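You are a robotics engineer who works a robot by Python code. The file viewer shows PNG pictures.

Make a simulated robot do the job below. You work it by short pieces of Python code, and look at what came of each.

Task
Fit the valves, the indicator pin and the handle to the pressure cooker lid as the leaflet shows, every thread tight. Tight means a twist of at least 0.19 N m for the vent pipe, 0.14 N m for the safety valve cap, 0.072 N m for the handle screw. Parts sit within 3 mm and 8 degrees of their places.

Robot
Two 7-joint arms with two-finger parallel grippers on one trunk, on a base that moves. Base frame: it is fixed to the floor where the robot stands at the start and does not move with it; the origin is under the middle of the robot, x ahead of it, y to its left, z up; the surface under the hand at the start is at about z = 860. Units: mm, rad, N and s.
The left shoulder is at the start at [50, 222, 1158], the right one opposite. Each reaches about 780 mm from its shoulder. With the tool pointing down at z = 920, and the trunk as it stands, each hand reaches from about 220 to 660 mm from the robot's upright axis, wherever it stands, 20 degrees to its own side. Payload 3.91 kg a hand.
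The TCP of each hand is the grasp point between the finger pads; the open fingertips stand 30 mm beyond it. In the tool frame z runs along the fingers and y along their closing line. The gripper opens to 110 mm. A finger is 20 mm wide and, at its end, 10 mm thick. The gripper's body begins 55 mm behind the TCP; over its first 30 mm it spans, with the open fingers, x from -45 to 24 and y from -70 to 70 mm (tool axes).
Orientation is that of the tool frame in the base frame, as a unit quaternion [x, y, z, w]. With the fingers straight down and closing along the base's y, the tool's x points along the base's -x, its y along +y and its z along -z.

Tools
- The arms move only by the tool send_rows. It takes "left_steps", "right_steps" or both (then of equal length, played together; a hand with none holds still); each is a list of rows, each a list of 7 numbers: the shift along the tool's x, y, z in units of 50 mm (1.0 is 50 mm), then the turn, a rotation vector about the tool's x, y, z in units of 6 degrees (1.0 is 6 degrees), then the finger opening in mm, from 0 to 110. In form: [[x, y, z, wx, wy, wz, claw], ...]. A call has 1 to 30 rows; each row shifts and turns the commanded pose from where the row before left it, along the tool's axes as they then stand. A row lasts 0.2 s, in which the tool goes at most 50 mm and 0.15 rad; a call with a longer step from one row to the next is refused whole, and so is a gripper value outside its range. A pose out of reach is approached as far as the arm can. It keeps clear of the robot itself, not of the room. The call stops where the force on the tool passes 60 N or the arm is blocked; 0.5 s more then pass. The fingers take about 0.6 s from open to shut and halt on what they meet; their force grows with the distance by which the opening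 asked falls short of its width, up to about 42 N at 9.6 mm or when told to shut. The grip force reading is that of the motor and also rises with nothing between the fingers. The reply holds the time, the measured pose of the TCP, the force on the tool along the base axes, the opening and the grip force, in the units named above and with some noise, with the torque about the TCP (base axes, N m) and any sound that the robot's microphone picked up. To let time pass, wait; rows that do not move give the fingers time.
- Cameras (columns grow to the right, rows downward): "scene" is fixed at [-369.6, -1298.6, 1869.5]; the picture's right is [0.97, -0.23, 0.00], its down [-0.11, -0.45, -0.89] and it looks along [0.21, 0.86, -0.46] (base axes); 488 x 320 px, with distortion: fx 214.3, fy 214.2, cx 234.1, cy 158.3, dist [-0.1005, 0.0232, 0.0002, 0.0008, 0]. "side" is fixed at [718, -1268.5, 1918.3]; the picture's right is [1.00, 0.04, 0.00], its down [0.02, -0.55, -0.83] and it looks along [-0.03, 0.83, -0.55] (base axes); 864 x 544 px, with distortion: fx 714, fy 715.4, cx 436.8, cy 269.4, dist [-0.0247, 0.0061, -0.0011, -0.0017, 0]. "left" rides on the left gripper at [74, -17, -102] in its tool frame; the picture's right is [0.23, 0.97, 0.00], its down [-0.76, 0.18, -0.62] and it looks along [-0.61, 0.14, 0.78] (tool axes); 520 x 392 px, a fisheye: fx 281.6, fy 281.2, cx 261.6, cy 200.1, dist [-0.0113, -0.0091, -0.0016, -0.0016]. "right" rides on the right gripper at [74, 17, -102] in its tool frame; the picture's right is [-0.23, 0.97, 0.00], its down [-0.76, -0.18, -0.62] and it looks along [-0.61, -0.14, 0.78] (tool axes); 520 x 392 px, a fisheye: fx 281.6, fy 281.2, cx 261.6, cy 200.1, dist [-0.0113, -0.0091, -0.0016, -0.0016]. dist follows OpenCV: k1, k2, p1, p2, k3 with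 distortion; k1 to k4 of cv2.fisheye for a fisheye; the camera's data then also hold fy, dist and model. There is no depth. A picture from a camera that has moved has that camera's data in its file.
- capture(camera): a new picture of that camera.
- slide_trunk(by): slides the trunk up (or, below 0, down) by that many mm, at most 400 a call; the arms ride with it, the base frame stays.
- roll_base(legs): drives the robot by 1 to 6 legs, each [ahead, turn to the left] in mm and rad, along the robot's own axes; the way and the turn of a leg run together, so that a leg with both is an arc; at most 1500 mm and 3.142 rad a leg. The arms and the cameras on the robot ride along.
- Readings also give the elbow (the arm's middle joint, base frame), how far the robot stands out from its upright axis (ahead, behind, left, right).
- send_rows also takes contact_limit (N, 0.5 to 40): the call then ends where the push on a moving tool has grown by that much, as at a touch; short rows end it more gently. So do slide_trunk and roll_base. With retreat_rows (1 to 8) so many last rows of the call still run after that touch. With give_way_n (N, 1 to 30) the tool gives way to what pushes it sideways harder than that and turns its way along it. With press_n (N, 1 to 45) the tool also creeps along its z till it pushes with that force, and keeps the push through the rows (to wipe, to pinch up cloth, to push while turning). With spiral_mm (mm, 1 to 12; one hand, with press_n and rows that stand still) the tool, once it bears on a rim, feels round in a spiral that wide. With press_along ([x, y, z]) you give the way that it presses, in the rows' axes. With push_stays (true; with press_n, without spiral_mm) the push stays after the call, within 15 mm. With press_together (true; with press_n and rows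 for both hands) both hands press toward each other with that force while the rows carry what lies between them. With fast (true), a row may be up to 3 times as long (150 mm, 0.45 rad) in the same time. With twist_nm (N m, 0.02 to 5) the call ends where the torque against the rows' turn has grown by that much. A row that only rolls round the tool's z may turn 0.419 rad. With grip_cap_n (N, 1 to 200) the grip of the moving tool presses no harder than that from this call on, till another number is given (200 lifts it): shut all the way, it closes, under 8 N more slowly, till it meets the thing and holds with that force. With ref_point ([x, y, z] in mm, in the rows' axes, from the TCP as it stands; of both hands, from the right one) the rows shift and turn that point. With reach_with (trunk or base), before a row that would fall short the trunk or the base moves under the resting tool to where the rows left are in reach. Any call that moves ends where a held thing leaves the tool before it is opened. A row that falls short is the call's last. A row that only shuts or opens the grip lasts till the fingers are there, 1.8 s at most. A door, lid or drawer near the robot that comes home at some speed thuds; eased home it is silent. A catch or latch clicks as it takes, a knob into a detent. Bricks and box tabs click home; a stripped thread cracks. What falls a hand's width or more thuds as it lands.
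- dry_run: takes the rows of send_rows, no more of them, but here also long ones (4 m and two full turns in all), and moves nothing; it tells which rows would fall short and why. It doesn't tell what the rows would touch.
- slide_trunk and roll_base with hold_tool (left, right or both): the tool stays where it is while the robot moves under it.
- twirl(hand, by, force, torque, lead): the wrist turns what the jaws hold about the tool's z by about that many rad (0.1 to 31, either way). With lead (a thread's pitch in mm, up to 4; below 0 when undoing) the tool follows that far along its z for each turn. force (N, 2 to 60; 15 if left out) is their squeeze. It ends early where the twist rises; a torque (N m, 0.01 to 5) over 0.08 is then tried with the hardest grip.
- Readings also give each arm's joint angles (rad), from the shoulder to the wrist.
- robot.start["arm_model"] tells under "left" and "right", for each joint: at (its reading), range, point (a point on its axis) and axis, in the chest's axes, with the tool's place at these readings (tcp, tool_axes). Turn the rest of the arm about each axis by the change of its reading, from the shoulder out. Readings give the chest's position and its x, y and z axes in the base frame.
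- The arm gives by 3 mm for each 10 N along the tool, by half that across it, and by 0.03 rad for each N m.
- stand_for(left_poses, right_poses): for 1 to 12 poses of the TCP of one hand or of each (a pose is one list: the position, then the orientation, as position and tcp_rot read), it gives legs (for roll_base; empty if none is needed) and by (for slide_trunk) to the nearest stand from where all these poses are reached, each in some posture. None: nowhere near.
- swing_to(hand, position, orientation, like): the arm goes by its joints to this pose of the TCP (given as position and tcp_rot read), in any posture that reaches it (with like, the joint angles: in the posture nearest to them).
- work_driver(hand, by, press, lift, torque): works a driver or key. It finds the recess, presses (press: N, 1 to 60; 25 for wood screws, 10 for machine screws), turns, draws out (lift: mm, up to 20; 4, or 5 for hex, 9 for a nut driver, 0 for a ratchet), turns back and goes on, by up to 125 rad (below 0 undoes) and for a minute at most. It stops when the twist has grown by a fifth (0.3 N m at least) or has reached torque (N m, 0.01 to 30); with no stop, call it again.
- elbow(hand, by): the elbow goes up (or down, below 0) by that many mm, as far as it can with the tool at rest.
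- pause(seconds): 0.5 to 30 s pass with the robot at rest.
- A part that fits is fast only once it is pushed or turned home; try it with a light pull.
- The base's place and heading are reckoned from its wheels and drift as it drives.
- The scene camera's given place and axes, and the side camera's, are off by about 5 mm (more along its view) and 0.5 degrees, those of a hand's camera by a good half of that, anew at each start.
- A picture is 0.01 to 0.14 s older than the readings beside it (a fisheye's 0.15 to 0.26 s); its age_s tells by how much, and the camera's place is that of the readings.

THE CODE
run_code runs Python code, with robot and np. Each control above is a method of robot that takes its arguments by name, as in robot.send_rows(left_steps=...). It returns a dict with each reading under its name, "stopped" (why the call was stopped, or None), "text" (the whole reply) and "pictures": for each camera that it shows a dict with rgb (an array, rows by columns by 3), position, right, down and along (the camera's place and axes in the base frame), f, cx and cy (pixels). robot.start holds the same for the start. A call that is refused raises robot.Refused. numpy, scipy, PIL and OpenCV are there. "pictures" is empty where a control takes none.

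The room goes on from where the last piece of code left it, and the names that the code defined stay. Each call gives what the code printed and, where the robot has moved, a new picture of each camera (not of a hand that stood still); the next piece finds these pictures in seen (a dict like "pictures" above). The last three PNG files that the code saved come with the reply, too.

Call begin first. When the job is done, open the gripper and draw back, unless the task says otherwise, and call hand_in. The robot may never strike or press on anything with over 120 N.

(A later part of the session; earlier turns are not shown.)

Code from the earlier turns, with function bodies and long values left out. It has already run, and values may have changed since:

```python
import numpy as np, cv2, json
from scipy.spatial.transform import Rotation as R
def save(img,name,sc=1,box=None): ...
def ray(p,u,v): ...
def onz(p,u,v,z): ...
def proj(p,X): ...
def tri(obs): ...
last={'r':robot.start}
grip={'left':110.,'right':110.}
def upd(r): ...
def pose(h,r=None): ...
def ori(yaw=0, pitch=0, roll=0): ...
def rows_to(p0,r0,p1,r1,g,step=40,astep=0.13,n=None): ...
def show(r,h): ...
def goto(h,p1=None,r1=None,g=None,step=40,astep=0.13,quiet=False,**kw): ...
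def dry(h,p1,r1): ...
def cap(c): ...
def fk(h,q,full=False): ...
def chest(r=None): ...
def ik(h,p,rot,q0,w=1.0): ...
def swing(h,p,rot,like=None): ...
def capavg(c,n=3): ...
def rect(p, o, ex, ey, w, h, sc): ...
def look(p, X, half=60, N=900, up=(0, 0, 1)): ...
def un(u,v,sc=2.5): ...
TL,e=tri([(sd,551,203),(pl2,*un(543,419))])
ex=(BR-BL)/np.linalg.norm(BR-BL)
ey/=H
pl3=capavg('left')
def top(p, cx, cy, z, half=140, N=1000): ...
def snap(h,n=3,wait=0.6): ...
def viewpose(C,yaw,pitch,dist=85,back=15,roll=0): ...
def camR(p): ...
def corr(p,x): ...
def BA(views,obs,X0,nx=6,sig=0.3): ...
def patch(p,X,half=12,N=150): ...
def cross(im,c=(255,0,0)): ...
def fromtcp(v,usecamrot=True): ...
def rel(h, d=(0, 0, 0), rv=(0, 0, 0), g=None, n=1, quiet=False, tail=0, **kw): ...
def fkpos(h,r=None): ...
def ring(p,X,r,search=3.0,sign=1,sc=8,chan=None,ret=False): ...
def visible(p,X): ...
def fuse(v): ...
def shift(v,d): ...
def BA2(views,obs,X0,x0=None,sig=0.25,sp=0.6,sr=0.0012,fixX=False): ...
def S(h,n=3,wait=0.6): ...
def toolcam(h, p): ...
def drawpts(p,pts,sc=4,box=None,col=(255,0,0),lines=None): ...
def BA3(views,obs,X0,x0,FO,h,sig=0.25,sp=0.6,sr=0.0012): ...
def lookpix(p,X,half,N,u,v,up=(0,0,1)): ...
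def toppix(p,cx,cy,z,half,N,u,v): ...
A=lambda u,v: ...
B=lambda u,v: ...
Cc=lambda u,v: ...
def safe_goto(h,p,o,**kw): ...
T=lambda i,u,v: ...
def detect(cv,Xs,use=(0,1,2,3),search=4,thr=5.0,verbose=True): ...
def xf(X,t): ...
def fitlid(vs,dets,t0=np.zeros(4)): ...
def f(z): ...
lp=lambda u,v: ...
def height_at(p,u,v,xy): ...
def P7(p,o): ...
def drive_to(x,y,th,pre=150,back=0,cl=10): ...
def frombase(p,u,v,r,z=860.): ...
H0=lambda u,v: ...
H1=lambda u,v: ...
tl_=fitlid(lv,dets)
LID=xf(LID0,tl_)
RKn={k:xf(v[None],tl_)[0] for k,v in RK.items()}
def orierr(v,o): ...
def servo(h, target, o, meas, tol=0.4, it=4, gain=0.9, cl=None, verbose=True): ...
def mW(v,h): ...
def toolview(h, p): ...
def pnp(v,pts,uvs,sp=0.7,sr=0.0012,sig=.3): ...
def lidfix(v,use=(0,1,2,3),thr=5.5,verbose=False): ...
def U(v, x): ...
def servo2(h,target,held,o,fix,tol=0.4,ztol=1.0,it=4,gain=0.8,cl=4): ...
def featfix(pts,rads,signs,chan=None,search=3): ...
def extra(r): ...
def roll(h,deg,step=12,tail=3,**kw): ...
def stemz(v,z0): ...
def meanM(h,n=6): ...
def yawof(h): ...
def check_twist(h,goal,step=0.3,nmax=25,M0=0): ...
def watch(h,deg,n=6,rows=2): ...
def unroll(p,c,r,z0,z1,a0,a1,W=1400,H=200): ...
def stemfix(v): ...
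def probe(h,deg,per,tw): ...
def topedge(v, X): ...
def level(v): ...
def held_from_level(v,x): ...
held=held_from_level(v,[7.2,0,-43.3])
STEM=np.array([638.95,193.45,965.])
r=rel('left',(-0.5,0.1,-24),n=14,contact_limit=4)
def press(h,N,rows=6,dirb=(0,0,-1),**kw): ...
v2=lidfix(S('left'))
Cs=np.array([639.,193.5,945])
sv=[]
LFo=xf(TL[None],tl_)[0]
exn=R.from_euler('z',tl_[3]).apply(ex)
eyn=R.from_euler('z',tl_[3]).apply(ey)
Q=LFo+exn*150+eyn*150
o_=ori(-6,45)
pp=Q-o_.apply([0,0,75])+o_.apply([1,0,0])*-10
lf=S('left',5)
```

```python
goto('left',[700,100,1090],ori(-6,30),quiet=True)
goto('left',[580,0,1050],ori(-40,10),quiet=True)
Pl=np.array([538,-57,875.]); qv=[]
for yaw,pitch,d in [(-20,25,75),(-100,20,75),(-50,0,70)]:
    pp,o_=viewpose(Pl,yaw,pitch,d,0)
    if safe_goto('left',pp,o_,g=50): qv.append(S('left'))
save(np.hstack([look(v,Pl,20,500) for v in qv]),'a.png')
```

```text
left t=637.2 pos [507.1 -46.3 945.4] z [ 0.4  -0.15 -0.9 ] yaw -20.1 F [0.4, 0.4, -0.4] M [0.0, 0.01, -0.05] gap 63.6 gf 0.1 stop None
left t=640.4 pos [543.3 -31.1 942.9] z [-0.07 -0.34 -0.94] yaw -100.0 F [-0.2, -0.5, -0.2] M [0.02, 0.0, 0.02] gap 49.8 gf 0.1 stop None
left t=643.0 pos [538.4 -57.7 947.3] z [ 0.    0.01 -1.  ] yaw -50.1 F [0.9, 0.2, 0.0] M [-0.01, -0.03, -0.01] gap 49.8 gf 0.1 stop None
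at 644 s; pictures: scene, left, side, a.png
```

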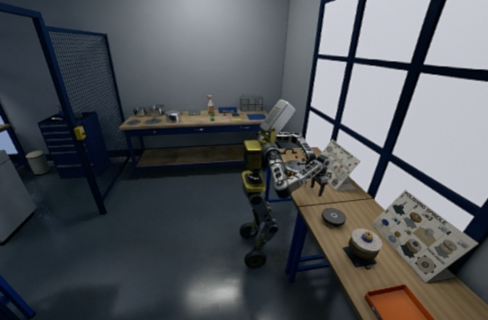

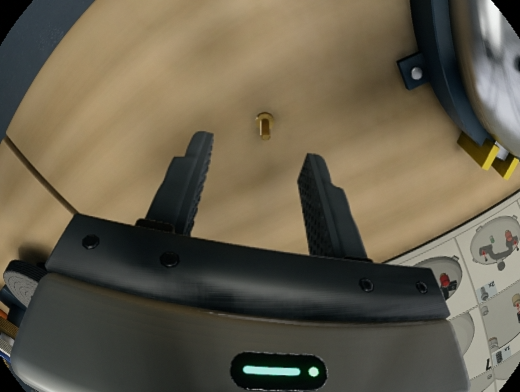

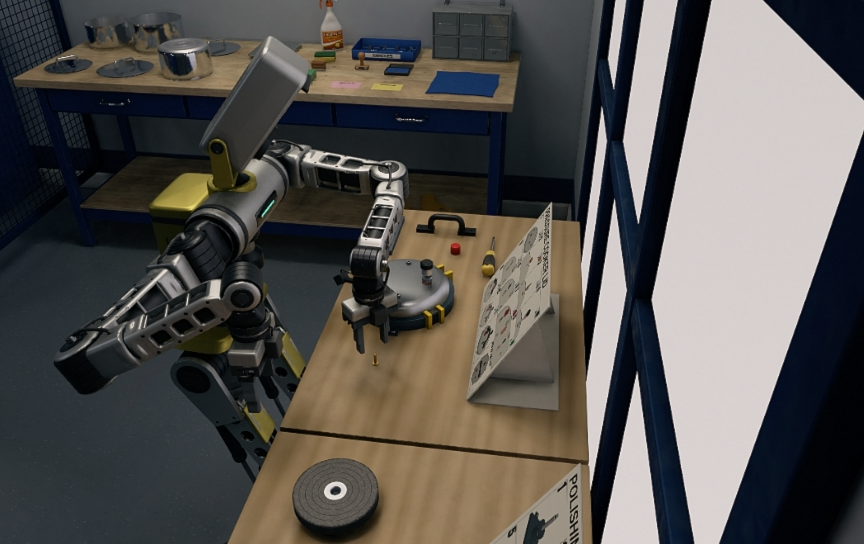

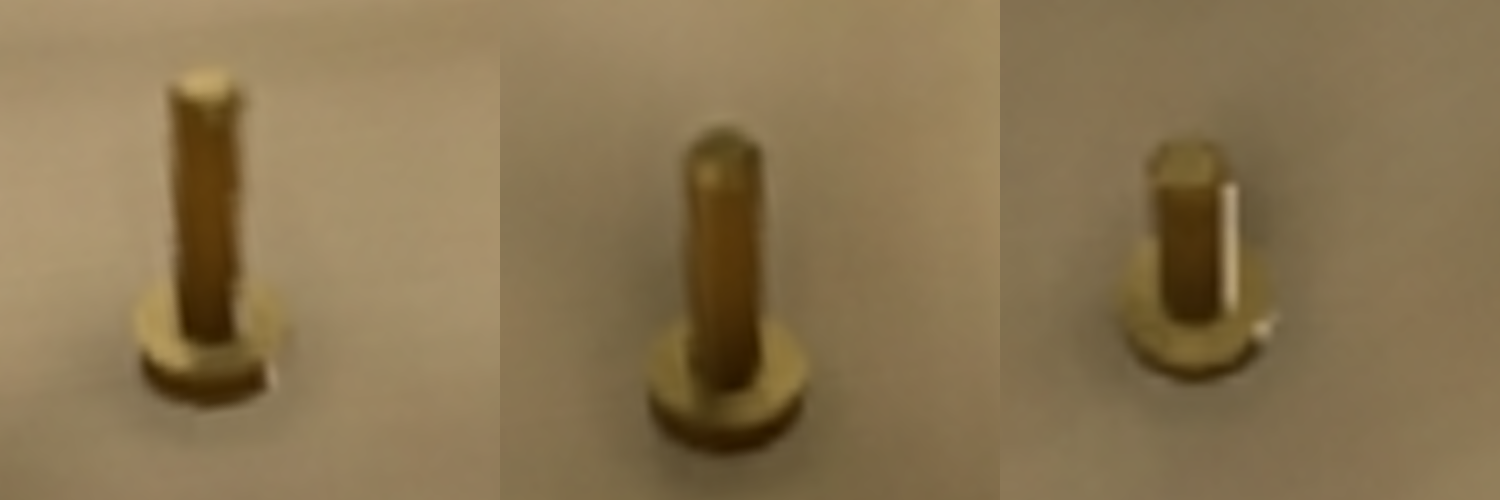

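```python
PT,e=tri([lookpix(qv[0],Pl,20,500,206,87),lookpix(qv[1],Pl,20,500,224,147),lookpix(qv[2],Pl,20,500,190,160)]); print(PT,e)
PB,e=tri([lookpix(qv[0],Pl,20,500,211,323),lookpix(qv[1],Pl,20,500,228,368),lookpix(qv[2],Pl,20,500,198,298)]); print(PB,e)
Pxy=(PT+PB)/2
o=ori(-50,0)
nofix=lambda v:v
zg=PT[2]-10.5+30
v,e=servo2('left',[Pxy[0],Pxy[1],zg+18],[0,0,0],o,nofix,it=1)
rel('left',g=22,tail=1,quiet=True)
v,e=servo2('left',[Pxy[0],Pxy[1],zg],[0,0,0],o,nofix,it=1)
tv_=toolview('left',v); dz=v['T'][2]
save(np.hstack([cross(top(tv_,0,0,PT[2]-dz,15,500)),cross(top(tv_,0,0,PB[2]-dz,15,500))]),'a.png')
```

```text
[540.62 -53.9  890.04] [0.31, 0.62, 0.58]
[540.33 -53.76 864.99] [0.59, 0.54, 0.33]
  err [  3.1    3.4  -19.85] ori [-0.18  0.16  0.37] F [0.09, -0.37, -0.39]
  err [0.96 0.73 0.06] ori [-0.23  0.21 -0.27] F [0.08, 0.06, 0.05]
  err [  0.8    0.67 -17.94] ori [-0.23  0.22 -0.28] F [0.15, 0.12, 0.16]
  err [ 0.41 -0.48  2.15] ori [ 0.19  0.08 -0.34] F [0.07, 0.26, 0.29]
at 650 s; pictures: scene, left, side, a.png
```

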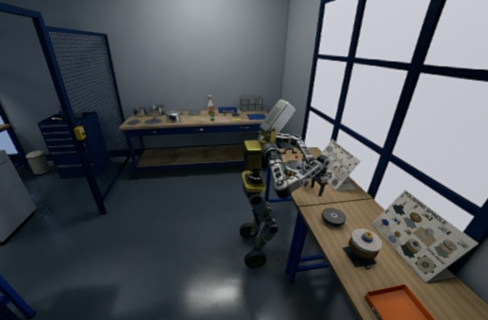

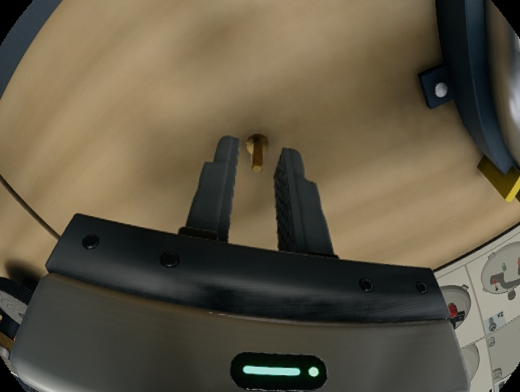

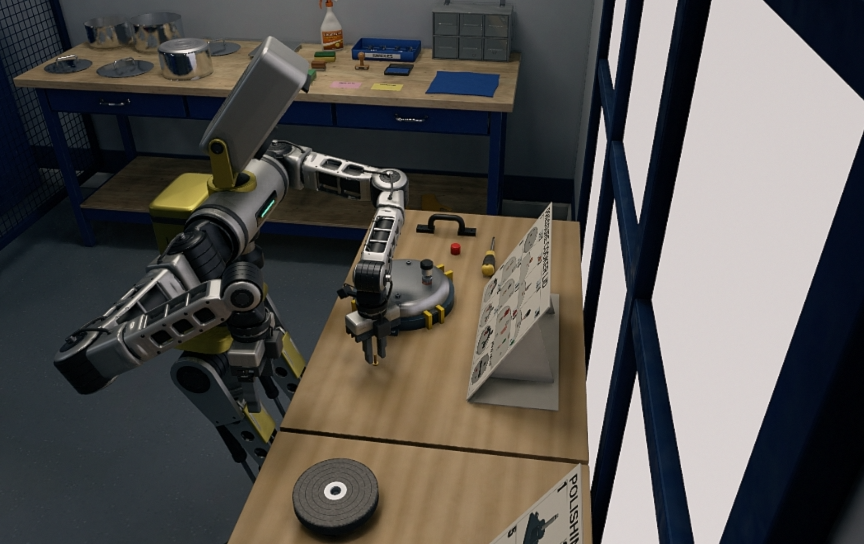

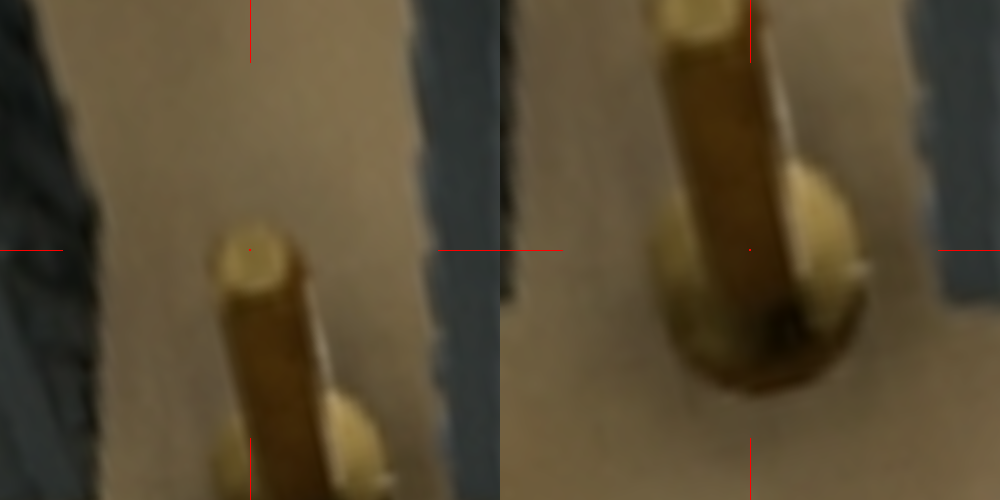

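```python
rel('left',g=9,tail=2,quiet=True)
rel('left',g=0,tail=5,grip_cap_n=12)
v0=S('left')
rel('left',(0,0,40),n=3,quiet=True)
goto('left',[520,20,1020],o)
v=S('left'); dz=v0['T'][2]; print(dz)
save(np.vstack([np.hstack([cross(top(toolview('left',w),0,0,z-dz,15,500)) for w in (v0,v)]) for z in (PT[2],PB[2])]),'a.png')
```

```text
left t=652.5 pos [540.9 -53.7 906.8] z [ 0. -0. -1.] yaw -50.1 F [0.5, -0.1, -0.3] M [-0.04, 0.04, -0.06] gap 5.1 gf 14.4 stop None
left t=655.1 pos [ 521.    19.6 1019.4] z [ 0. -0. -1.] yaw -50.0 F [0.9, 0.0, -0.4] M [0.01, 0.01, 0.02] gap 5.1 gf 14.3 stop None
908.0330215113522
at 656 s; pictures: scene, left, side, a.png
```

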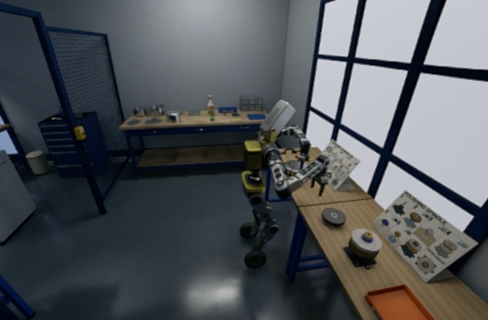

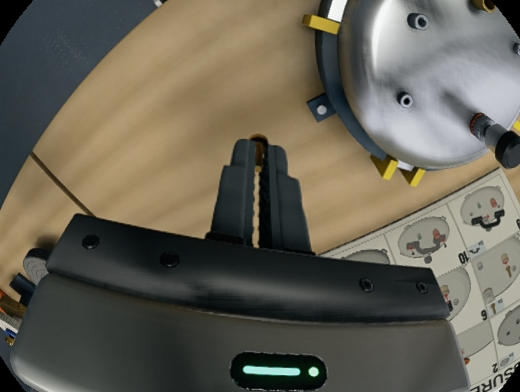

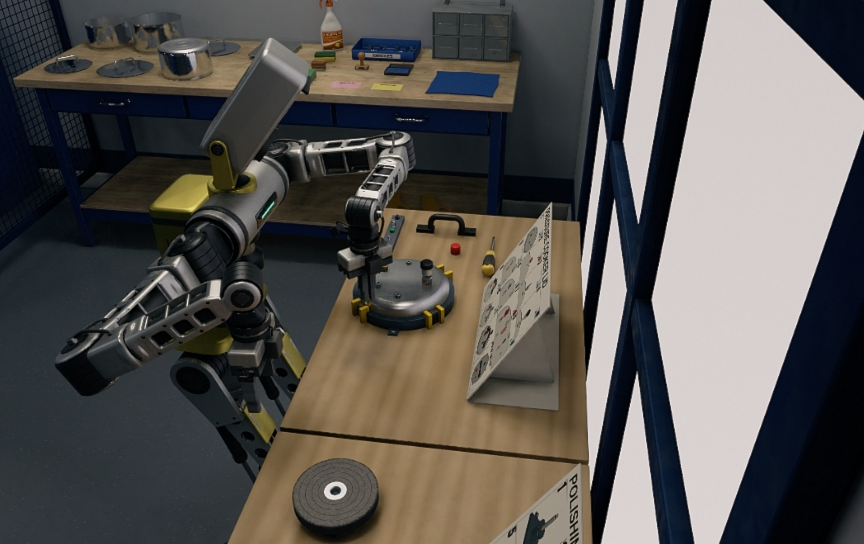

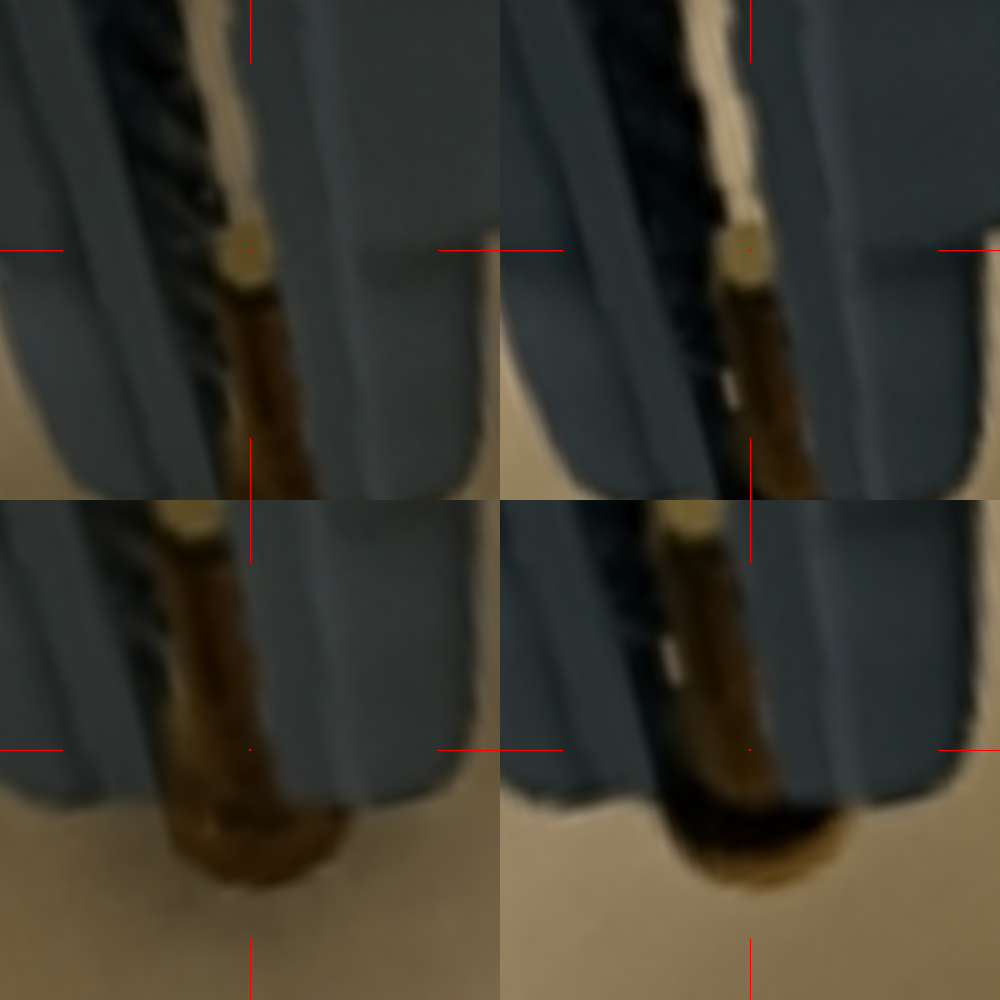

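```python
held=[-0.2,0.1,-47.2]; o=ori(-6,0); BRS=LID[2].copy()
goto('left',BRS+[0,0,47+35],o,quiet=True)
fx=lambda v:lidfix(v,(0,1,3))
v,e=servo2('left',BRS+[0,0,12],held,o,fx,it=1); sA=v
v,e=servo2('left',BRS+[0,0,1.5],held,o,fx,it=6,tol=.35)
save(np.hstack([cross(top(sA,*BRS,20,600)),cross(top(v,*BRS,20,600))]),'a.png')
```

```text
fix [1, 3] [-0.2 -0.4  0.1] res 0.05
  err [  2.5    1.94 -24.98] ori [ 0.26  0.25 -0.02] F [0.17, 0.31, -0.13]
   fix [1, 3] [0.31 0.07 0.16] res 0.03
  err [-0.9  -1.65  0.3 ] ori [-0.13 -0.23  0.06] F [0.08, -0.08, 0.44]
   fix [1, 3] [0.27 0.03 0.21] res 0.08
  err [ -0.91  -1.62 -10.24] ori [-0.13 -0.22  0.05] F [-0.22, -0.01, -0.05]
   fix [1, 3] [ 0.23 -0.19  0.34] res 0.08
  err [-0.83  2.22  0.47] ori [-0.09 -0.21 -0.04] F [-0.28, -0.14, -0.58]
   fix [1, 3] [-0.37 -0.59  0.16] res 0.11
  err [-0.32 -0.57  1.59] ori [-0.06 -0.25  0.02] F [-0.13, 0.63, -0.03]
   fix [1, 3] [ 0.27 -0.8   0.99] res 0.20
  err [ 0.69 -0.27  0.34] ori [-0.02 -0.22 -0.02] F [-0.13, 0.03, 0.0]
   fix [1, 3] [ 0.08 -0.29  0.48] res 0.30
  err [-0.83 -0.2  -0.21] ori [-0.08 -0.26  0.03] F [-0.28, 0.25, 0.31]
   fix [1, 3] [ 0.04 -0.37  0.36] res 0.18
  err [-0.8  -0.12 -0.15] ori [-0.08 -0.26  0.03] F [-0.19, -0.07, -0.53]
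   fix [1, 3] [ 0.02 -0.71  0.61] res 0.18
  err [ 0.21 -0.31  0.05] ori [-0.05 -0.25 -0.01] F [0.23, 0.03, 0.22]
at 668 s; pictures: scene, left, side, a.png
```

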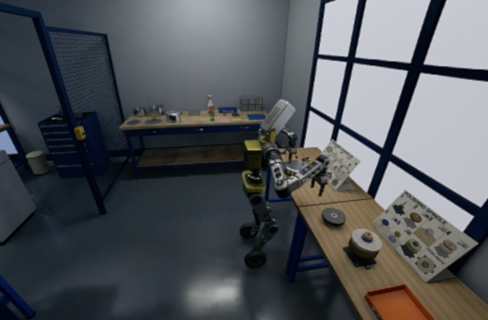

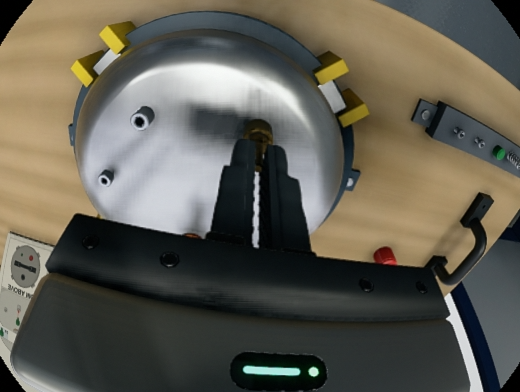

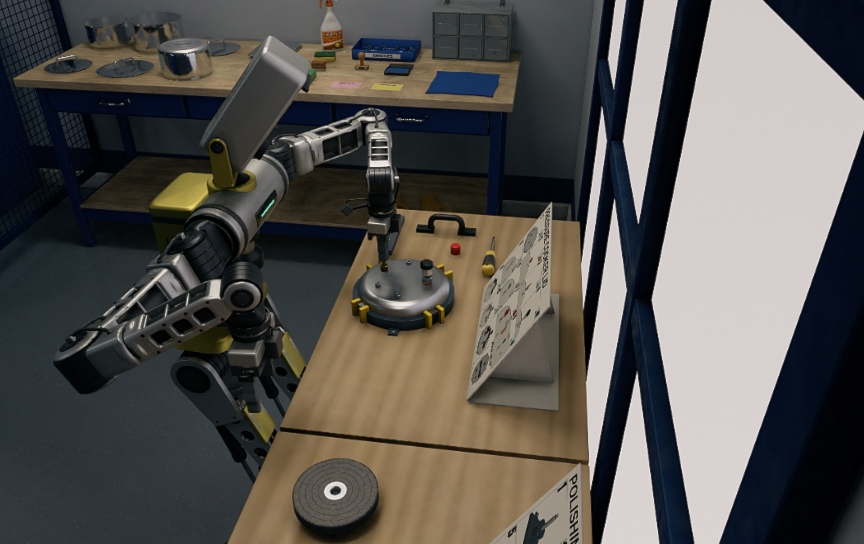

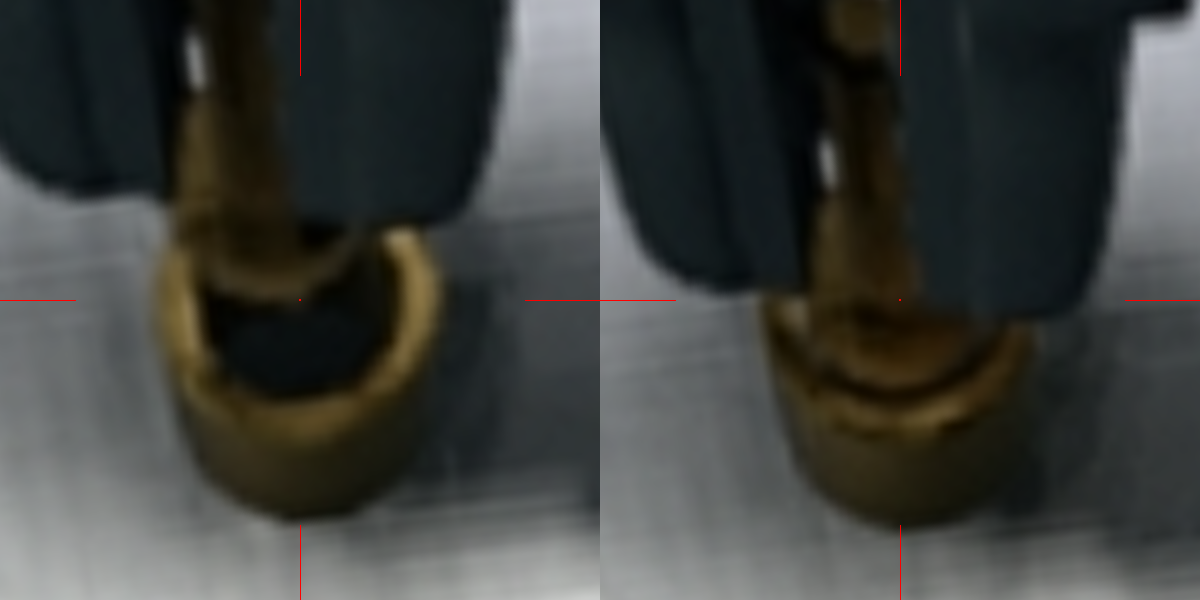

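```python
rel('left',(0,0,-7),n=7,contact_limit=2.5)
v2=fx(S('left')); print(BRS-(v2['T']+U(v2,held)),last['r']['left_mean force'])
if last['r']['stopped'] is None and (BRS-(v2['T']+U(v2,held)))[2]>3:
    rel('left',(0,0,-13),n=10,contact_limit=2.5)
    v3=fx(S('left')); print(BRS-(v3['T']+U(v3,held)),last['r']['left_mean force'])
else: v3=v2
save(np.hstack([cross(top(v2,*BRS,20,600)),cross(top(v3,*BRS,20,600))]),'a.png')
```

```text
left t=669.7 pos [528.2 238.4 975.4] z [-0.01  0.   -1.  ] yaw -6.0 F [0.4, -0.1, 0.0] M [-0.02, -0.01, 0.04] gap 5.1 gf 14.5 stop None
   fix [1, 3] [-0.34 -0.32  0.4 ] res 0.20
[-0.11  0.35  6.22] [-0.04, -0.1, -0.23]
left t=672.5 pos [527.6 239.5 968.9] z [-0.01  0.   -1.  ] yaw -6.0 F [1.1, -0.3, -0.8] M [-0.01, -0.01, -0.05] gap 5.1 gf 14.5 stop stopped in row 8 (left hand): the force on the tool changed by as much as was asked; the commanded pose now lies on the row's line, as far along as the tool got
   fix [1, 3] [-0.41 -0.77  0.38] res 0.10
[ 0.33 -0.13 13.41] [1.58, -0.34, -0.15]
at 673 s; pictures: scene, left, side, a.png
```

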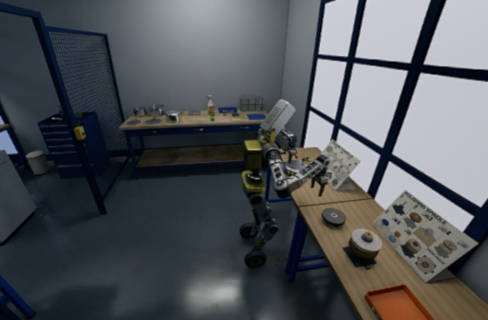

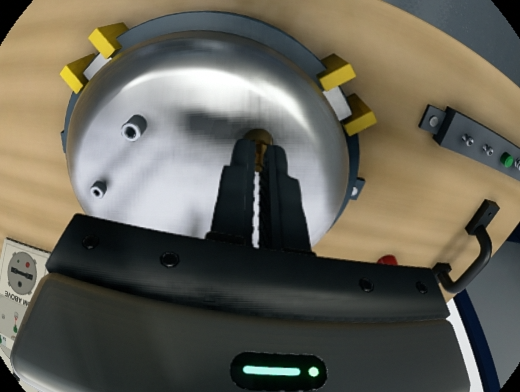

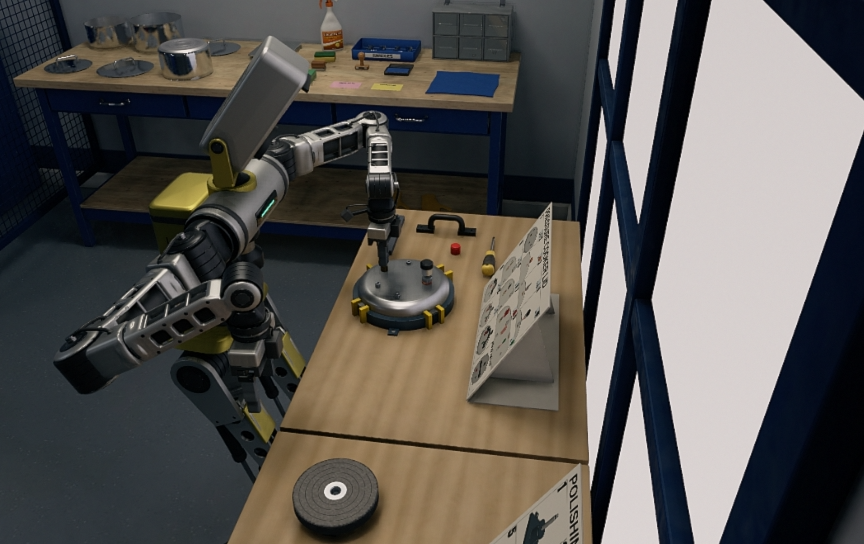

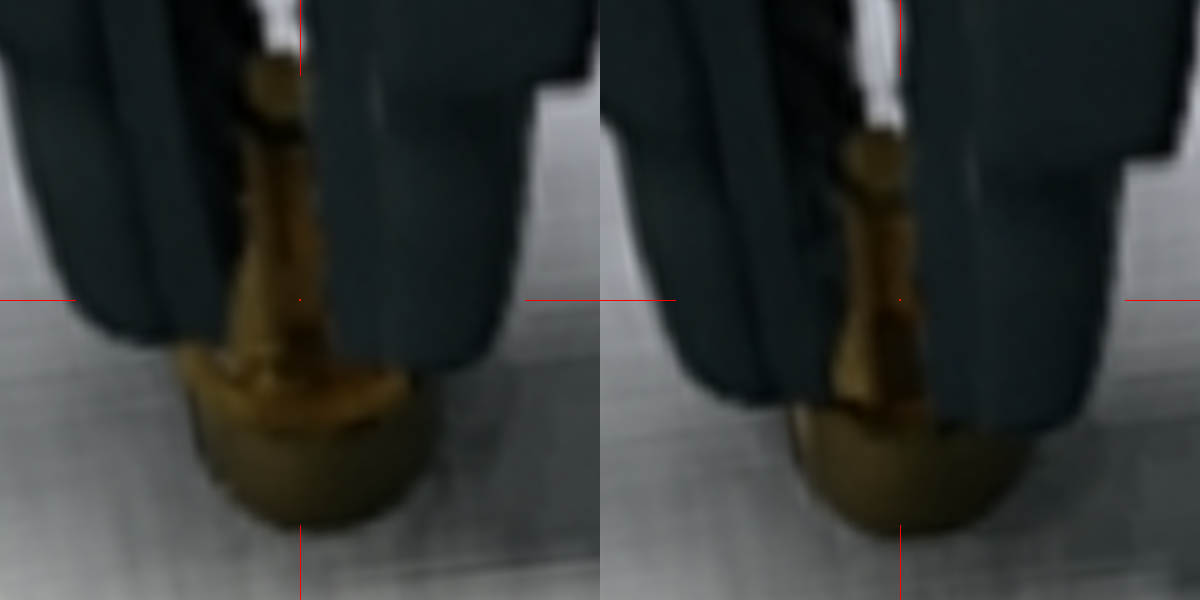

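```python
rel('left',(0.4,0,-3),n=4,contact_limit=4)
v2=fx(S('left')); print(BRS-(v2['T']+U(v2,held)),last['r']['left_mean force'])
rel('left',g=10,tail=2,quiet=True); rel('left',g=26,tail=1,quiet=True)
rel('left',(0,0,30),n=3,quiet=True)
Cs=BRS+[0,0,8]; sv=[]
for yaw,pitch,d in [(-6,30,70),(-75,20,70),(-6,0,62)]:
    pp,o_=viewpose(Cs,yaw,pitch,d,0)
    if safe_goto('left',pp,o_,quiet=True,g=60): sv.append(lidfix(S('left'),(0,1,3)))
save(np.hstack([look(v,Cs,20,500) for v in sv]),'a.png')
```

```text
left t=674.6 pos [526.  240.4 967.8] z [ 0.  0. -1.] yaw -6.1 F [0.3, -0.3, 0.7] M [-0.01, -0.02, 0.0] gap 5.1 gf 14.4 stop stopped in row 4 (left hand): the force on the tool changed by as much as was asked; the commanded pose now lies on the row's line, as far along as the tool got
   fix [1, 3] [ 0.47 -0.57  0.49] res 0.19
[ 0.89 -0.94 14.26] [0.93, -0.54, -0.21]
NOT REACHED left hand would fall short: row 2, 3 (row 2: joint 4 at its end (1 is at the shoulder); short by 11.0 mm and 0.14 rad; the last pose is in reach with the trunk moved by -200.0 mm; with reach_with the robot looks for a place from which the rows are in reach)
   fix [0, 1, 3] [-0.09  0.51  0.04] res 0.28
   fix [0, 1, 3] [-0.01 -0.28  0.33] res 0.21
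at 684 s; pictures: scene, left, side, a.png
```

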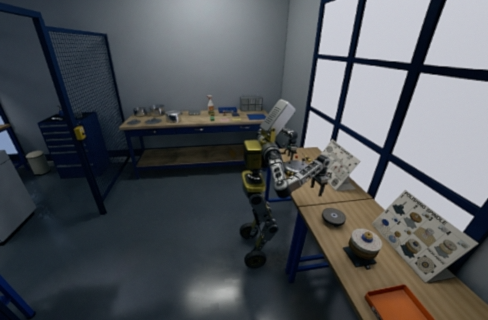

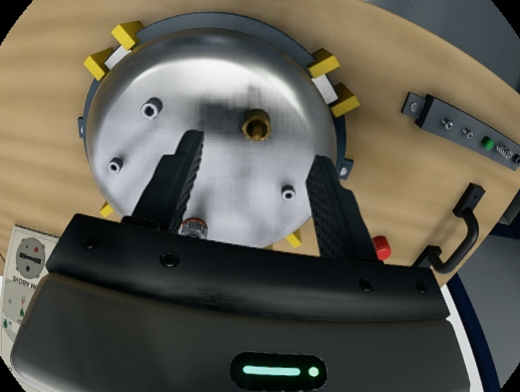

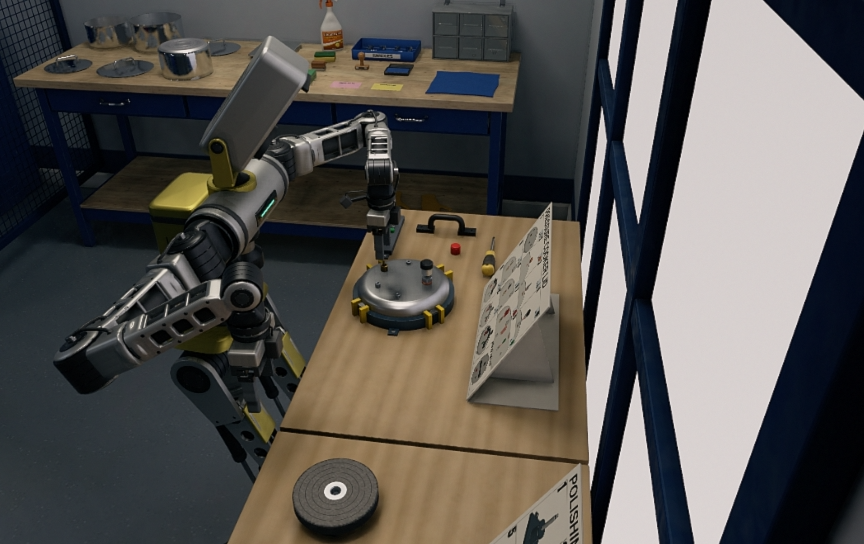

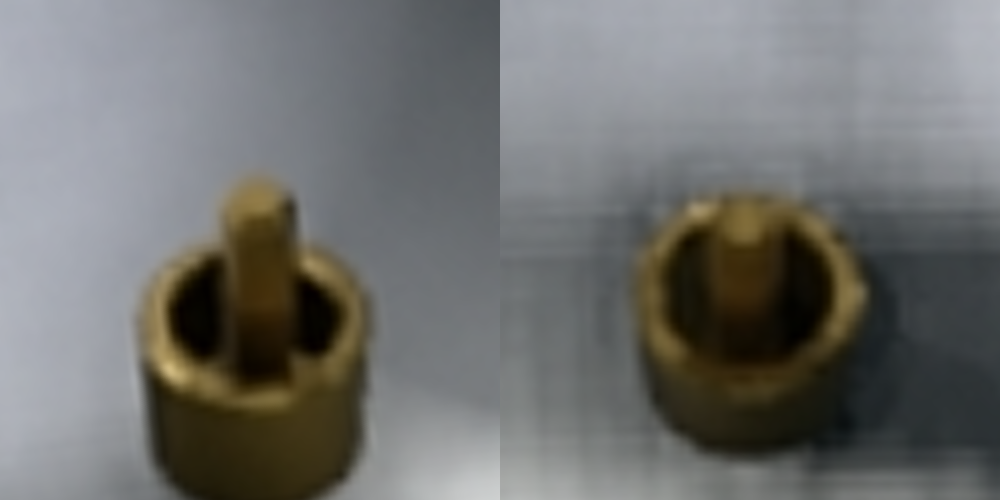

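```python
PLT,e=tri([lookpix(sv[0],Cs,20,500,259,195),lookpix(sv[1],Cs,20,500,244,220)]); print(PLT,e,BRS)
Sp=RKn['spring'].copy(); qv=[]
goto('left',[520,480,1010],ori(-6,0),quiet=True)
for yaw,pitch,d in [(40,20,65),(-60,15,65),(-6,0,60)]:
    pp,o_=viewpose(Sp,yaw,pitch,d,0)
    if safe_goto('left',pp,o_,g=50,quiet=True): qv.append(S('left'))
save(np.vstack([np.hstack([cross(top(v,*Sp,15,500)) for v in qv]),np.hstack([look(v,Sp-[0,0,11],20,500) for v in qv])]),'a.png')
```

```text
[526.14 239.55 950.98] [0.08, 0.08] [527.01 239.19 935.99]
at 695 s; pictures: scene, left, side, a.png
```

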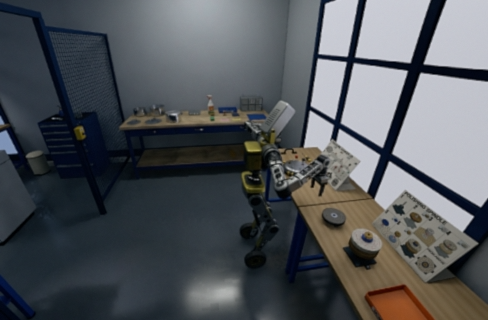

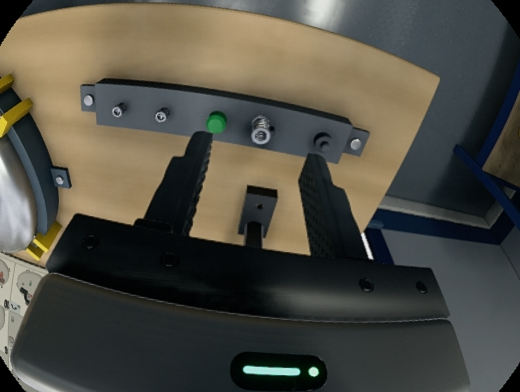

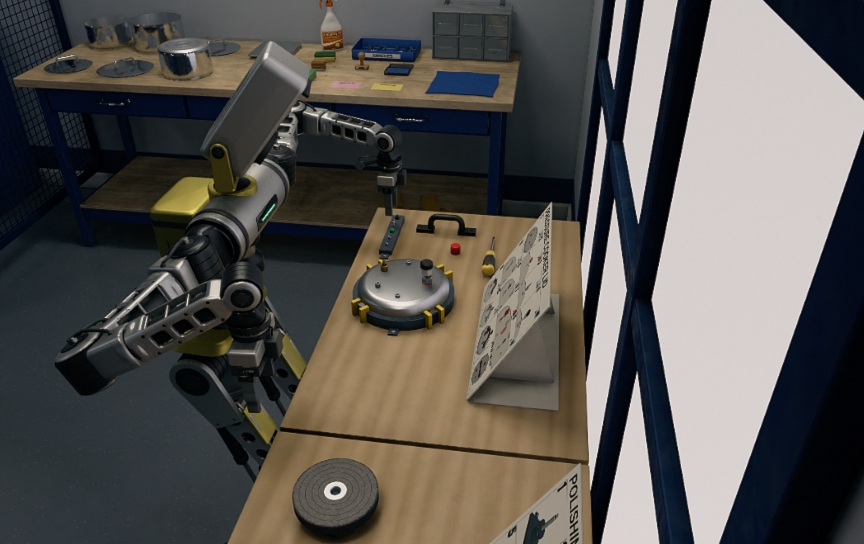

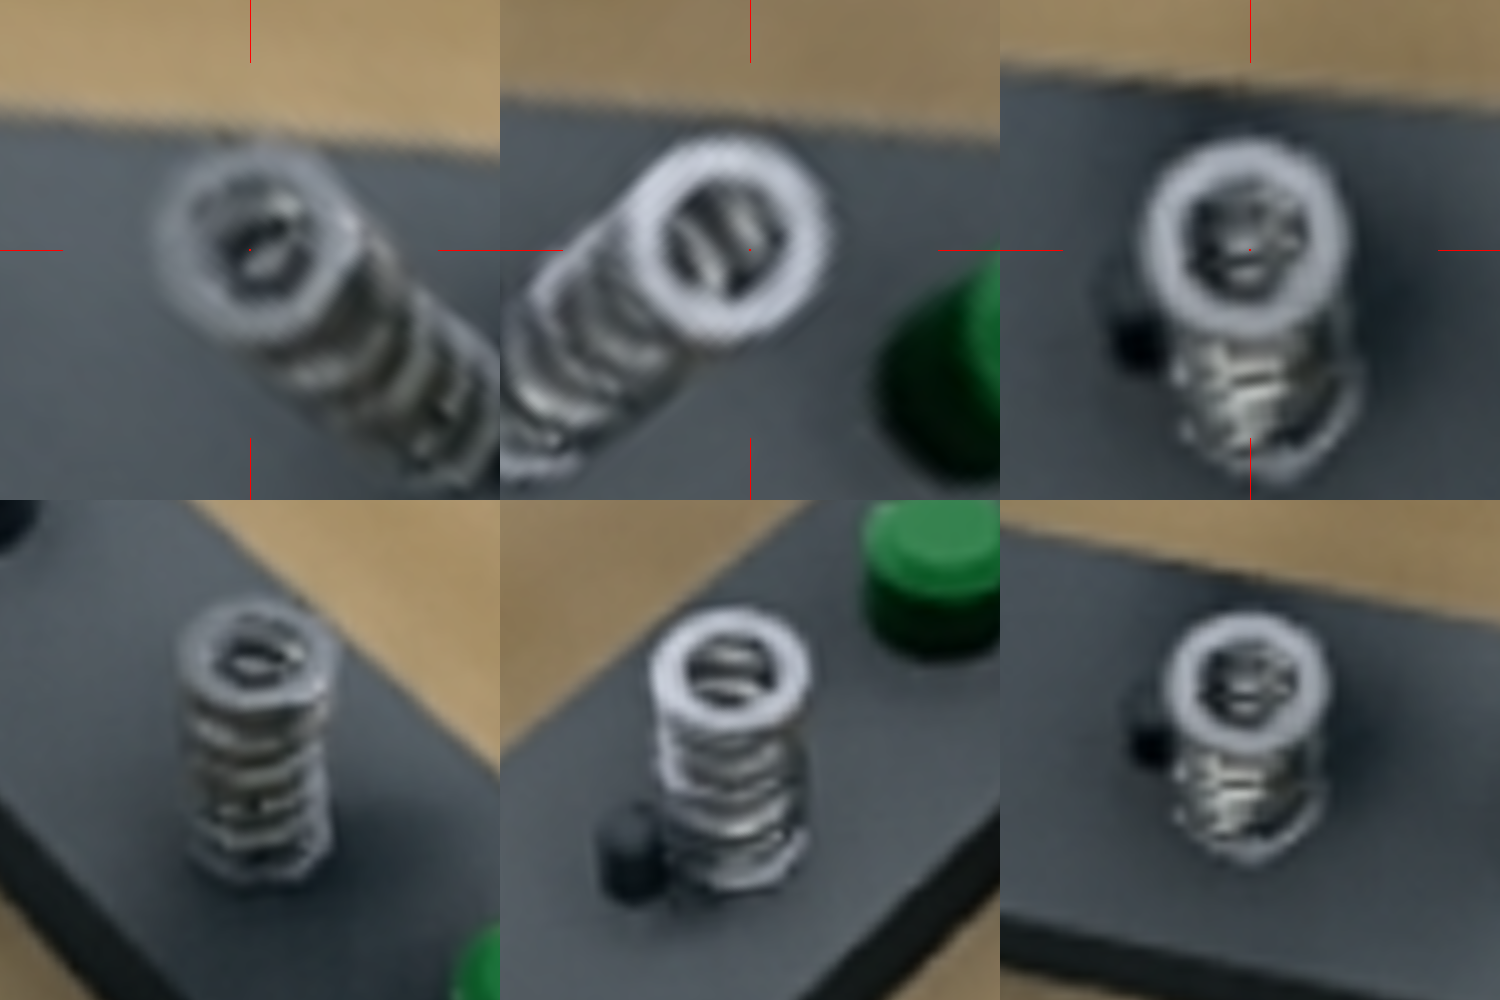

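```python
SP,e=tri([toppix(qv[0],*Sp,15,500,257,241),toppix(qv[1],*Sp,15,500,229,238),toppix(qv[2],*Sp,15,500,245,239)]); print(SP,e)
for v,u,w in [(qv[0],260,383),(qv[1],735-500,388),(qv[2],250,361)]:
    d=SP-v['position']; d[2]=0; d/=np.linalg.norm(d); print('bottom',height_at(*lookpix(v,Sp-[0,0,11],20,500,u,w),SP-6.1*d))
o=ori(-6,0); fx=featfix([SP],[3.7],[1])
zg=SP[2]-8.7+30
rel('left',g=26,tail=1,quiet=True)
v,e=servo2('left',[SP[0],SP[1],zg+14],[0,0,0],o,fx,it=1)
v,e=servo2('left',[SP[0],SP[1],zg],[0,0,0],o,fx,it=4,tol=.6,ztol=.7)
save(cross(top(toolview('left',v),0,0,SP[2]-v['T'][2],15,500)),'a.png')
```

```text
[515.07 537.11 897.7 ] [0.04, 0.04, 0.07]
bottom [511.06 532.51 877.01]
bottom [511.33 541.93 876.57]
bottom [509.06 536.02 875.73]
   fix [ 0.14 -0.01  0.07] sc 9.4
  err [  3.47   2.69 -29.87] ori [-0.28  0.2  -0.11] F [0.03, 0.01, -0.04]
   fix [-0.59 -0.12 -0.31] sc 7.2
  err [ 0.6  -1.03  1.83] ori [ 0.12  0.13 -0.14] F [-0.16, 0.34, -0.05]
   fix [-0.57 -0.14 -0.31] sc 7.4
  err [  0.62  -1.02 -12.29] ori [ 0.12  0.13 -0.14] F [0.06, -0.12, 0.17]
   fix [-0.77  0.37 -0.39] sc 7.4
  err [-0.86  0.92 -0.18] ori [ 0.1   0.06 -0.11] F [0.58, 0.01, 0.12]
   fix [-0.21  0.64 -0.09] sc 7.6
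  err [-0.86 -0.78 -0.7 ] ori [ 0.12  0.09 -0.17] F [0.08, 0.38, 0.24]
   fix [ 0.11 -0.15  0.06] sc 7.9
  err [ 0.28 -0.77  0.08] ori [ 0.11  0.06 -0.06] F [0.14, -0.14, -0.14]
   fix [-0.18  0.3  -0.09] sc 8.4
  err [0.15 0.19 1.49] ori [ 0.13  0.05 -0.11] F [0.28, 0.05, -0.09]
at 705 s; pictures: scene, left, side, a.png
```

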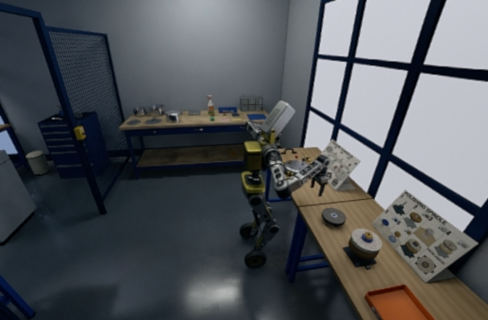

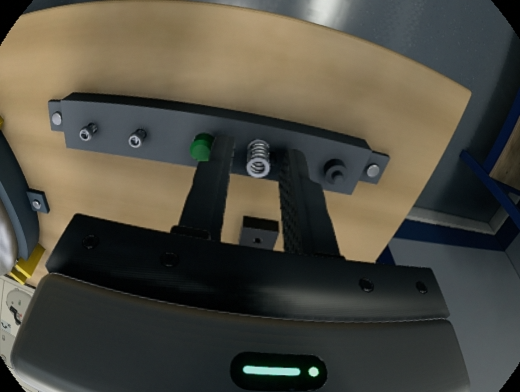

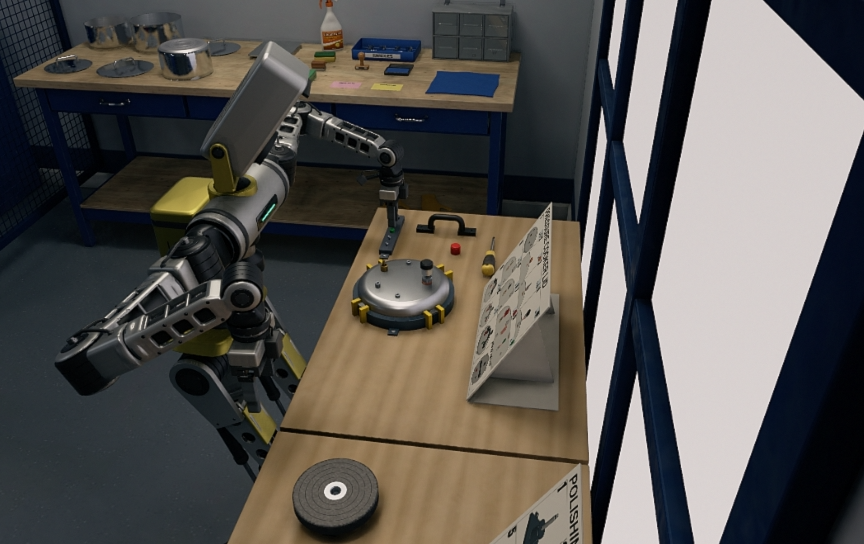

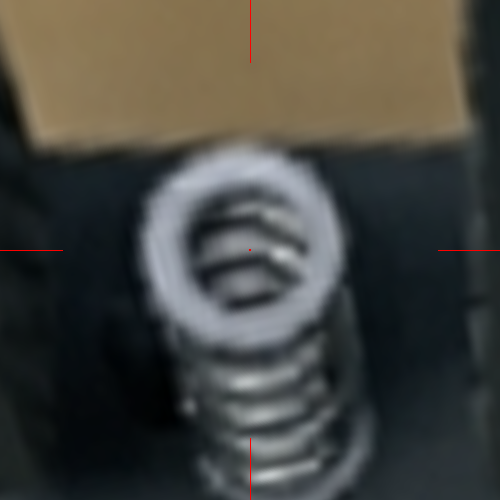

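```python
rel('left',g=17,tail=2,quiet=True)
rel('left',g=0,tail=6,grip_cap_n=9)
v0=S('left'); dz=v0['T'][2]; print(dz)
rel('left',(0,0,15),n=3,quiet=True,contact_limit=4)
rel('left',(0,0,70),n=2,quiet=True)
goto('left',[520,370,1020],o)
v=S('left')
for w in (v0,v): print(ring(toolview('left',w),[0,0,SP[2]-dz],3.7))
save(np.vstack([np.hstack([cross(top(toolview('left',w),0,0,z-dz,15,500)) for w in (v0,v)]) for z in (SP[2],876.7)]),'a.png')
```

```text
left t=708.3 pos [515.4 536.3 916.7] z [-0. -0. -1.] yaw -6.0 F [0.0, 0.2, 0.2] M [-0.02, 0.01, 0.02] gap 11.3 gf 15.4 stop None
917.5968555222628
left t=712.4 pos [ 519.3  370.2 1021.7] z [-0. -0. -1.] yaw -5.7 F [0.5, 0.2, -0.3] M [0.03, 0.0, -0.02] gap 11.3 gf 15.3 stop None
(array([  0.2 ,  -0.08, -19.9 ]), np.float64(8.390340759288678))
(array([ -0.02,  -0.13, -19.9 ]), np.float64(6.522286976267126))
at 713 s; pictures: scene, left, side, a.png
```

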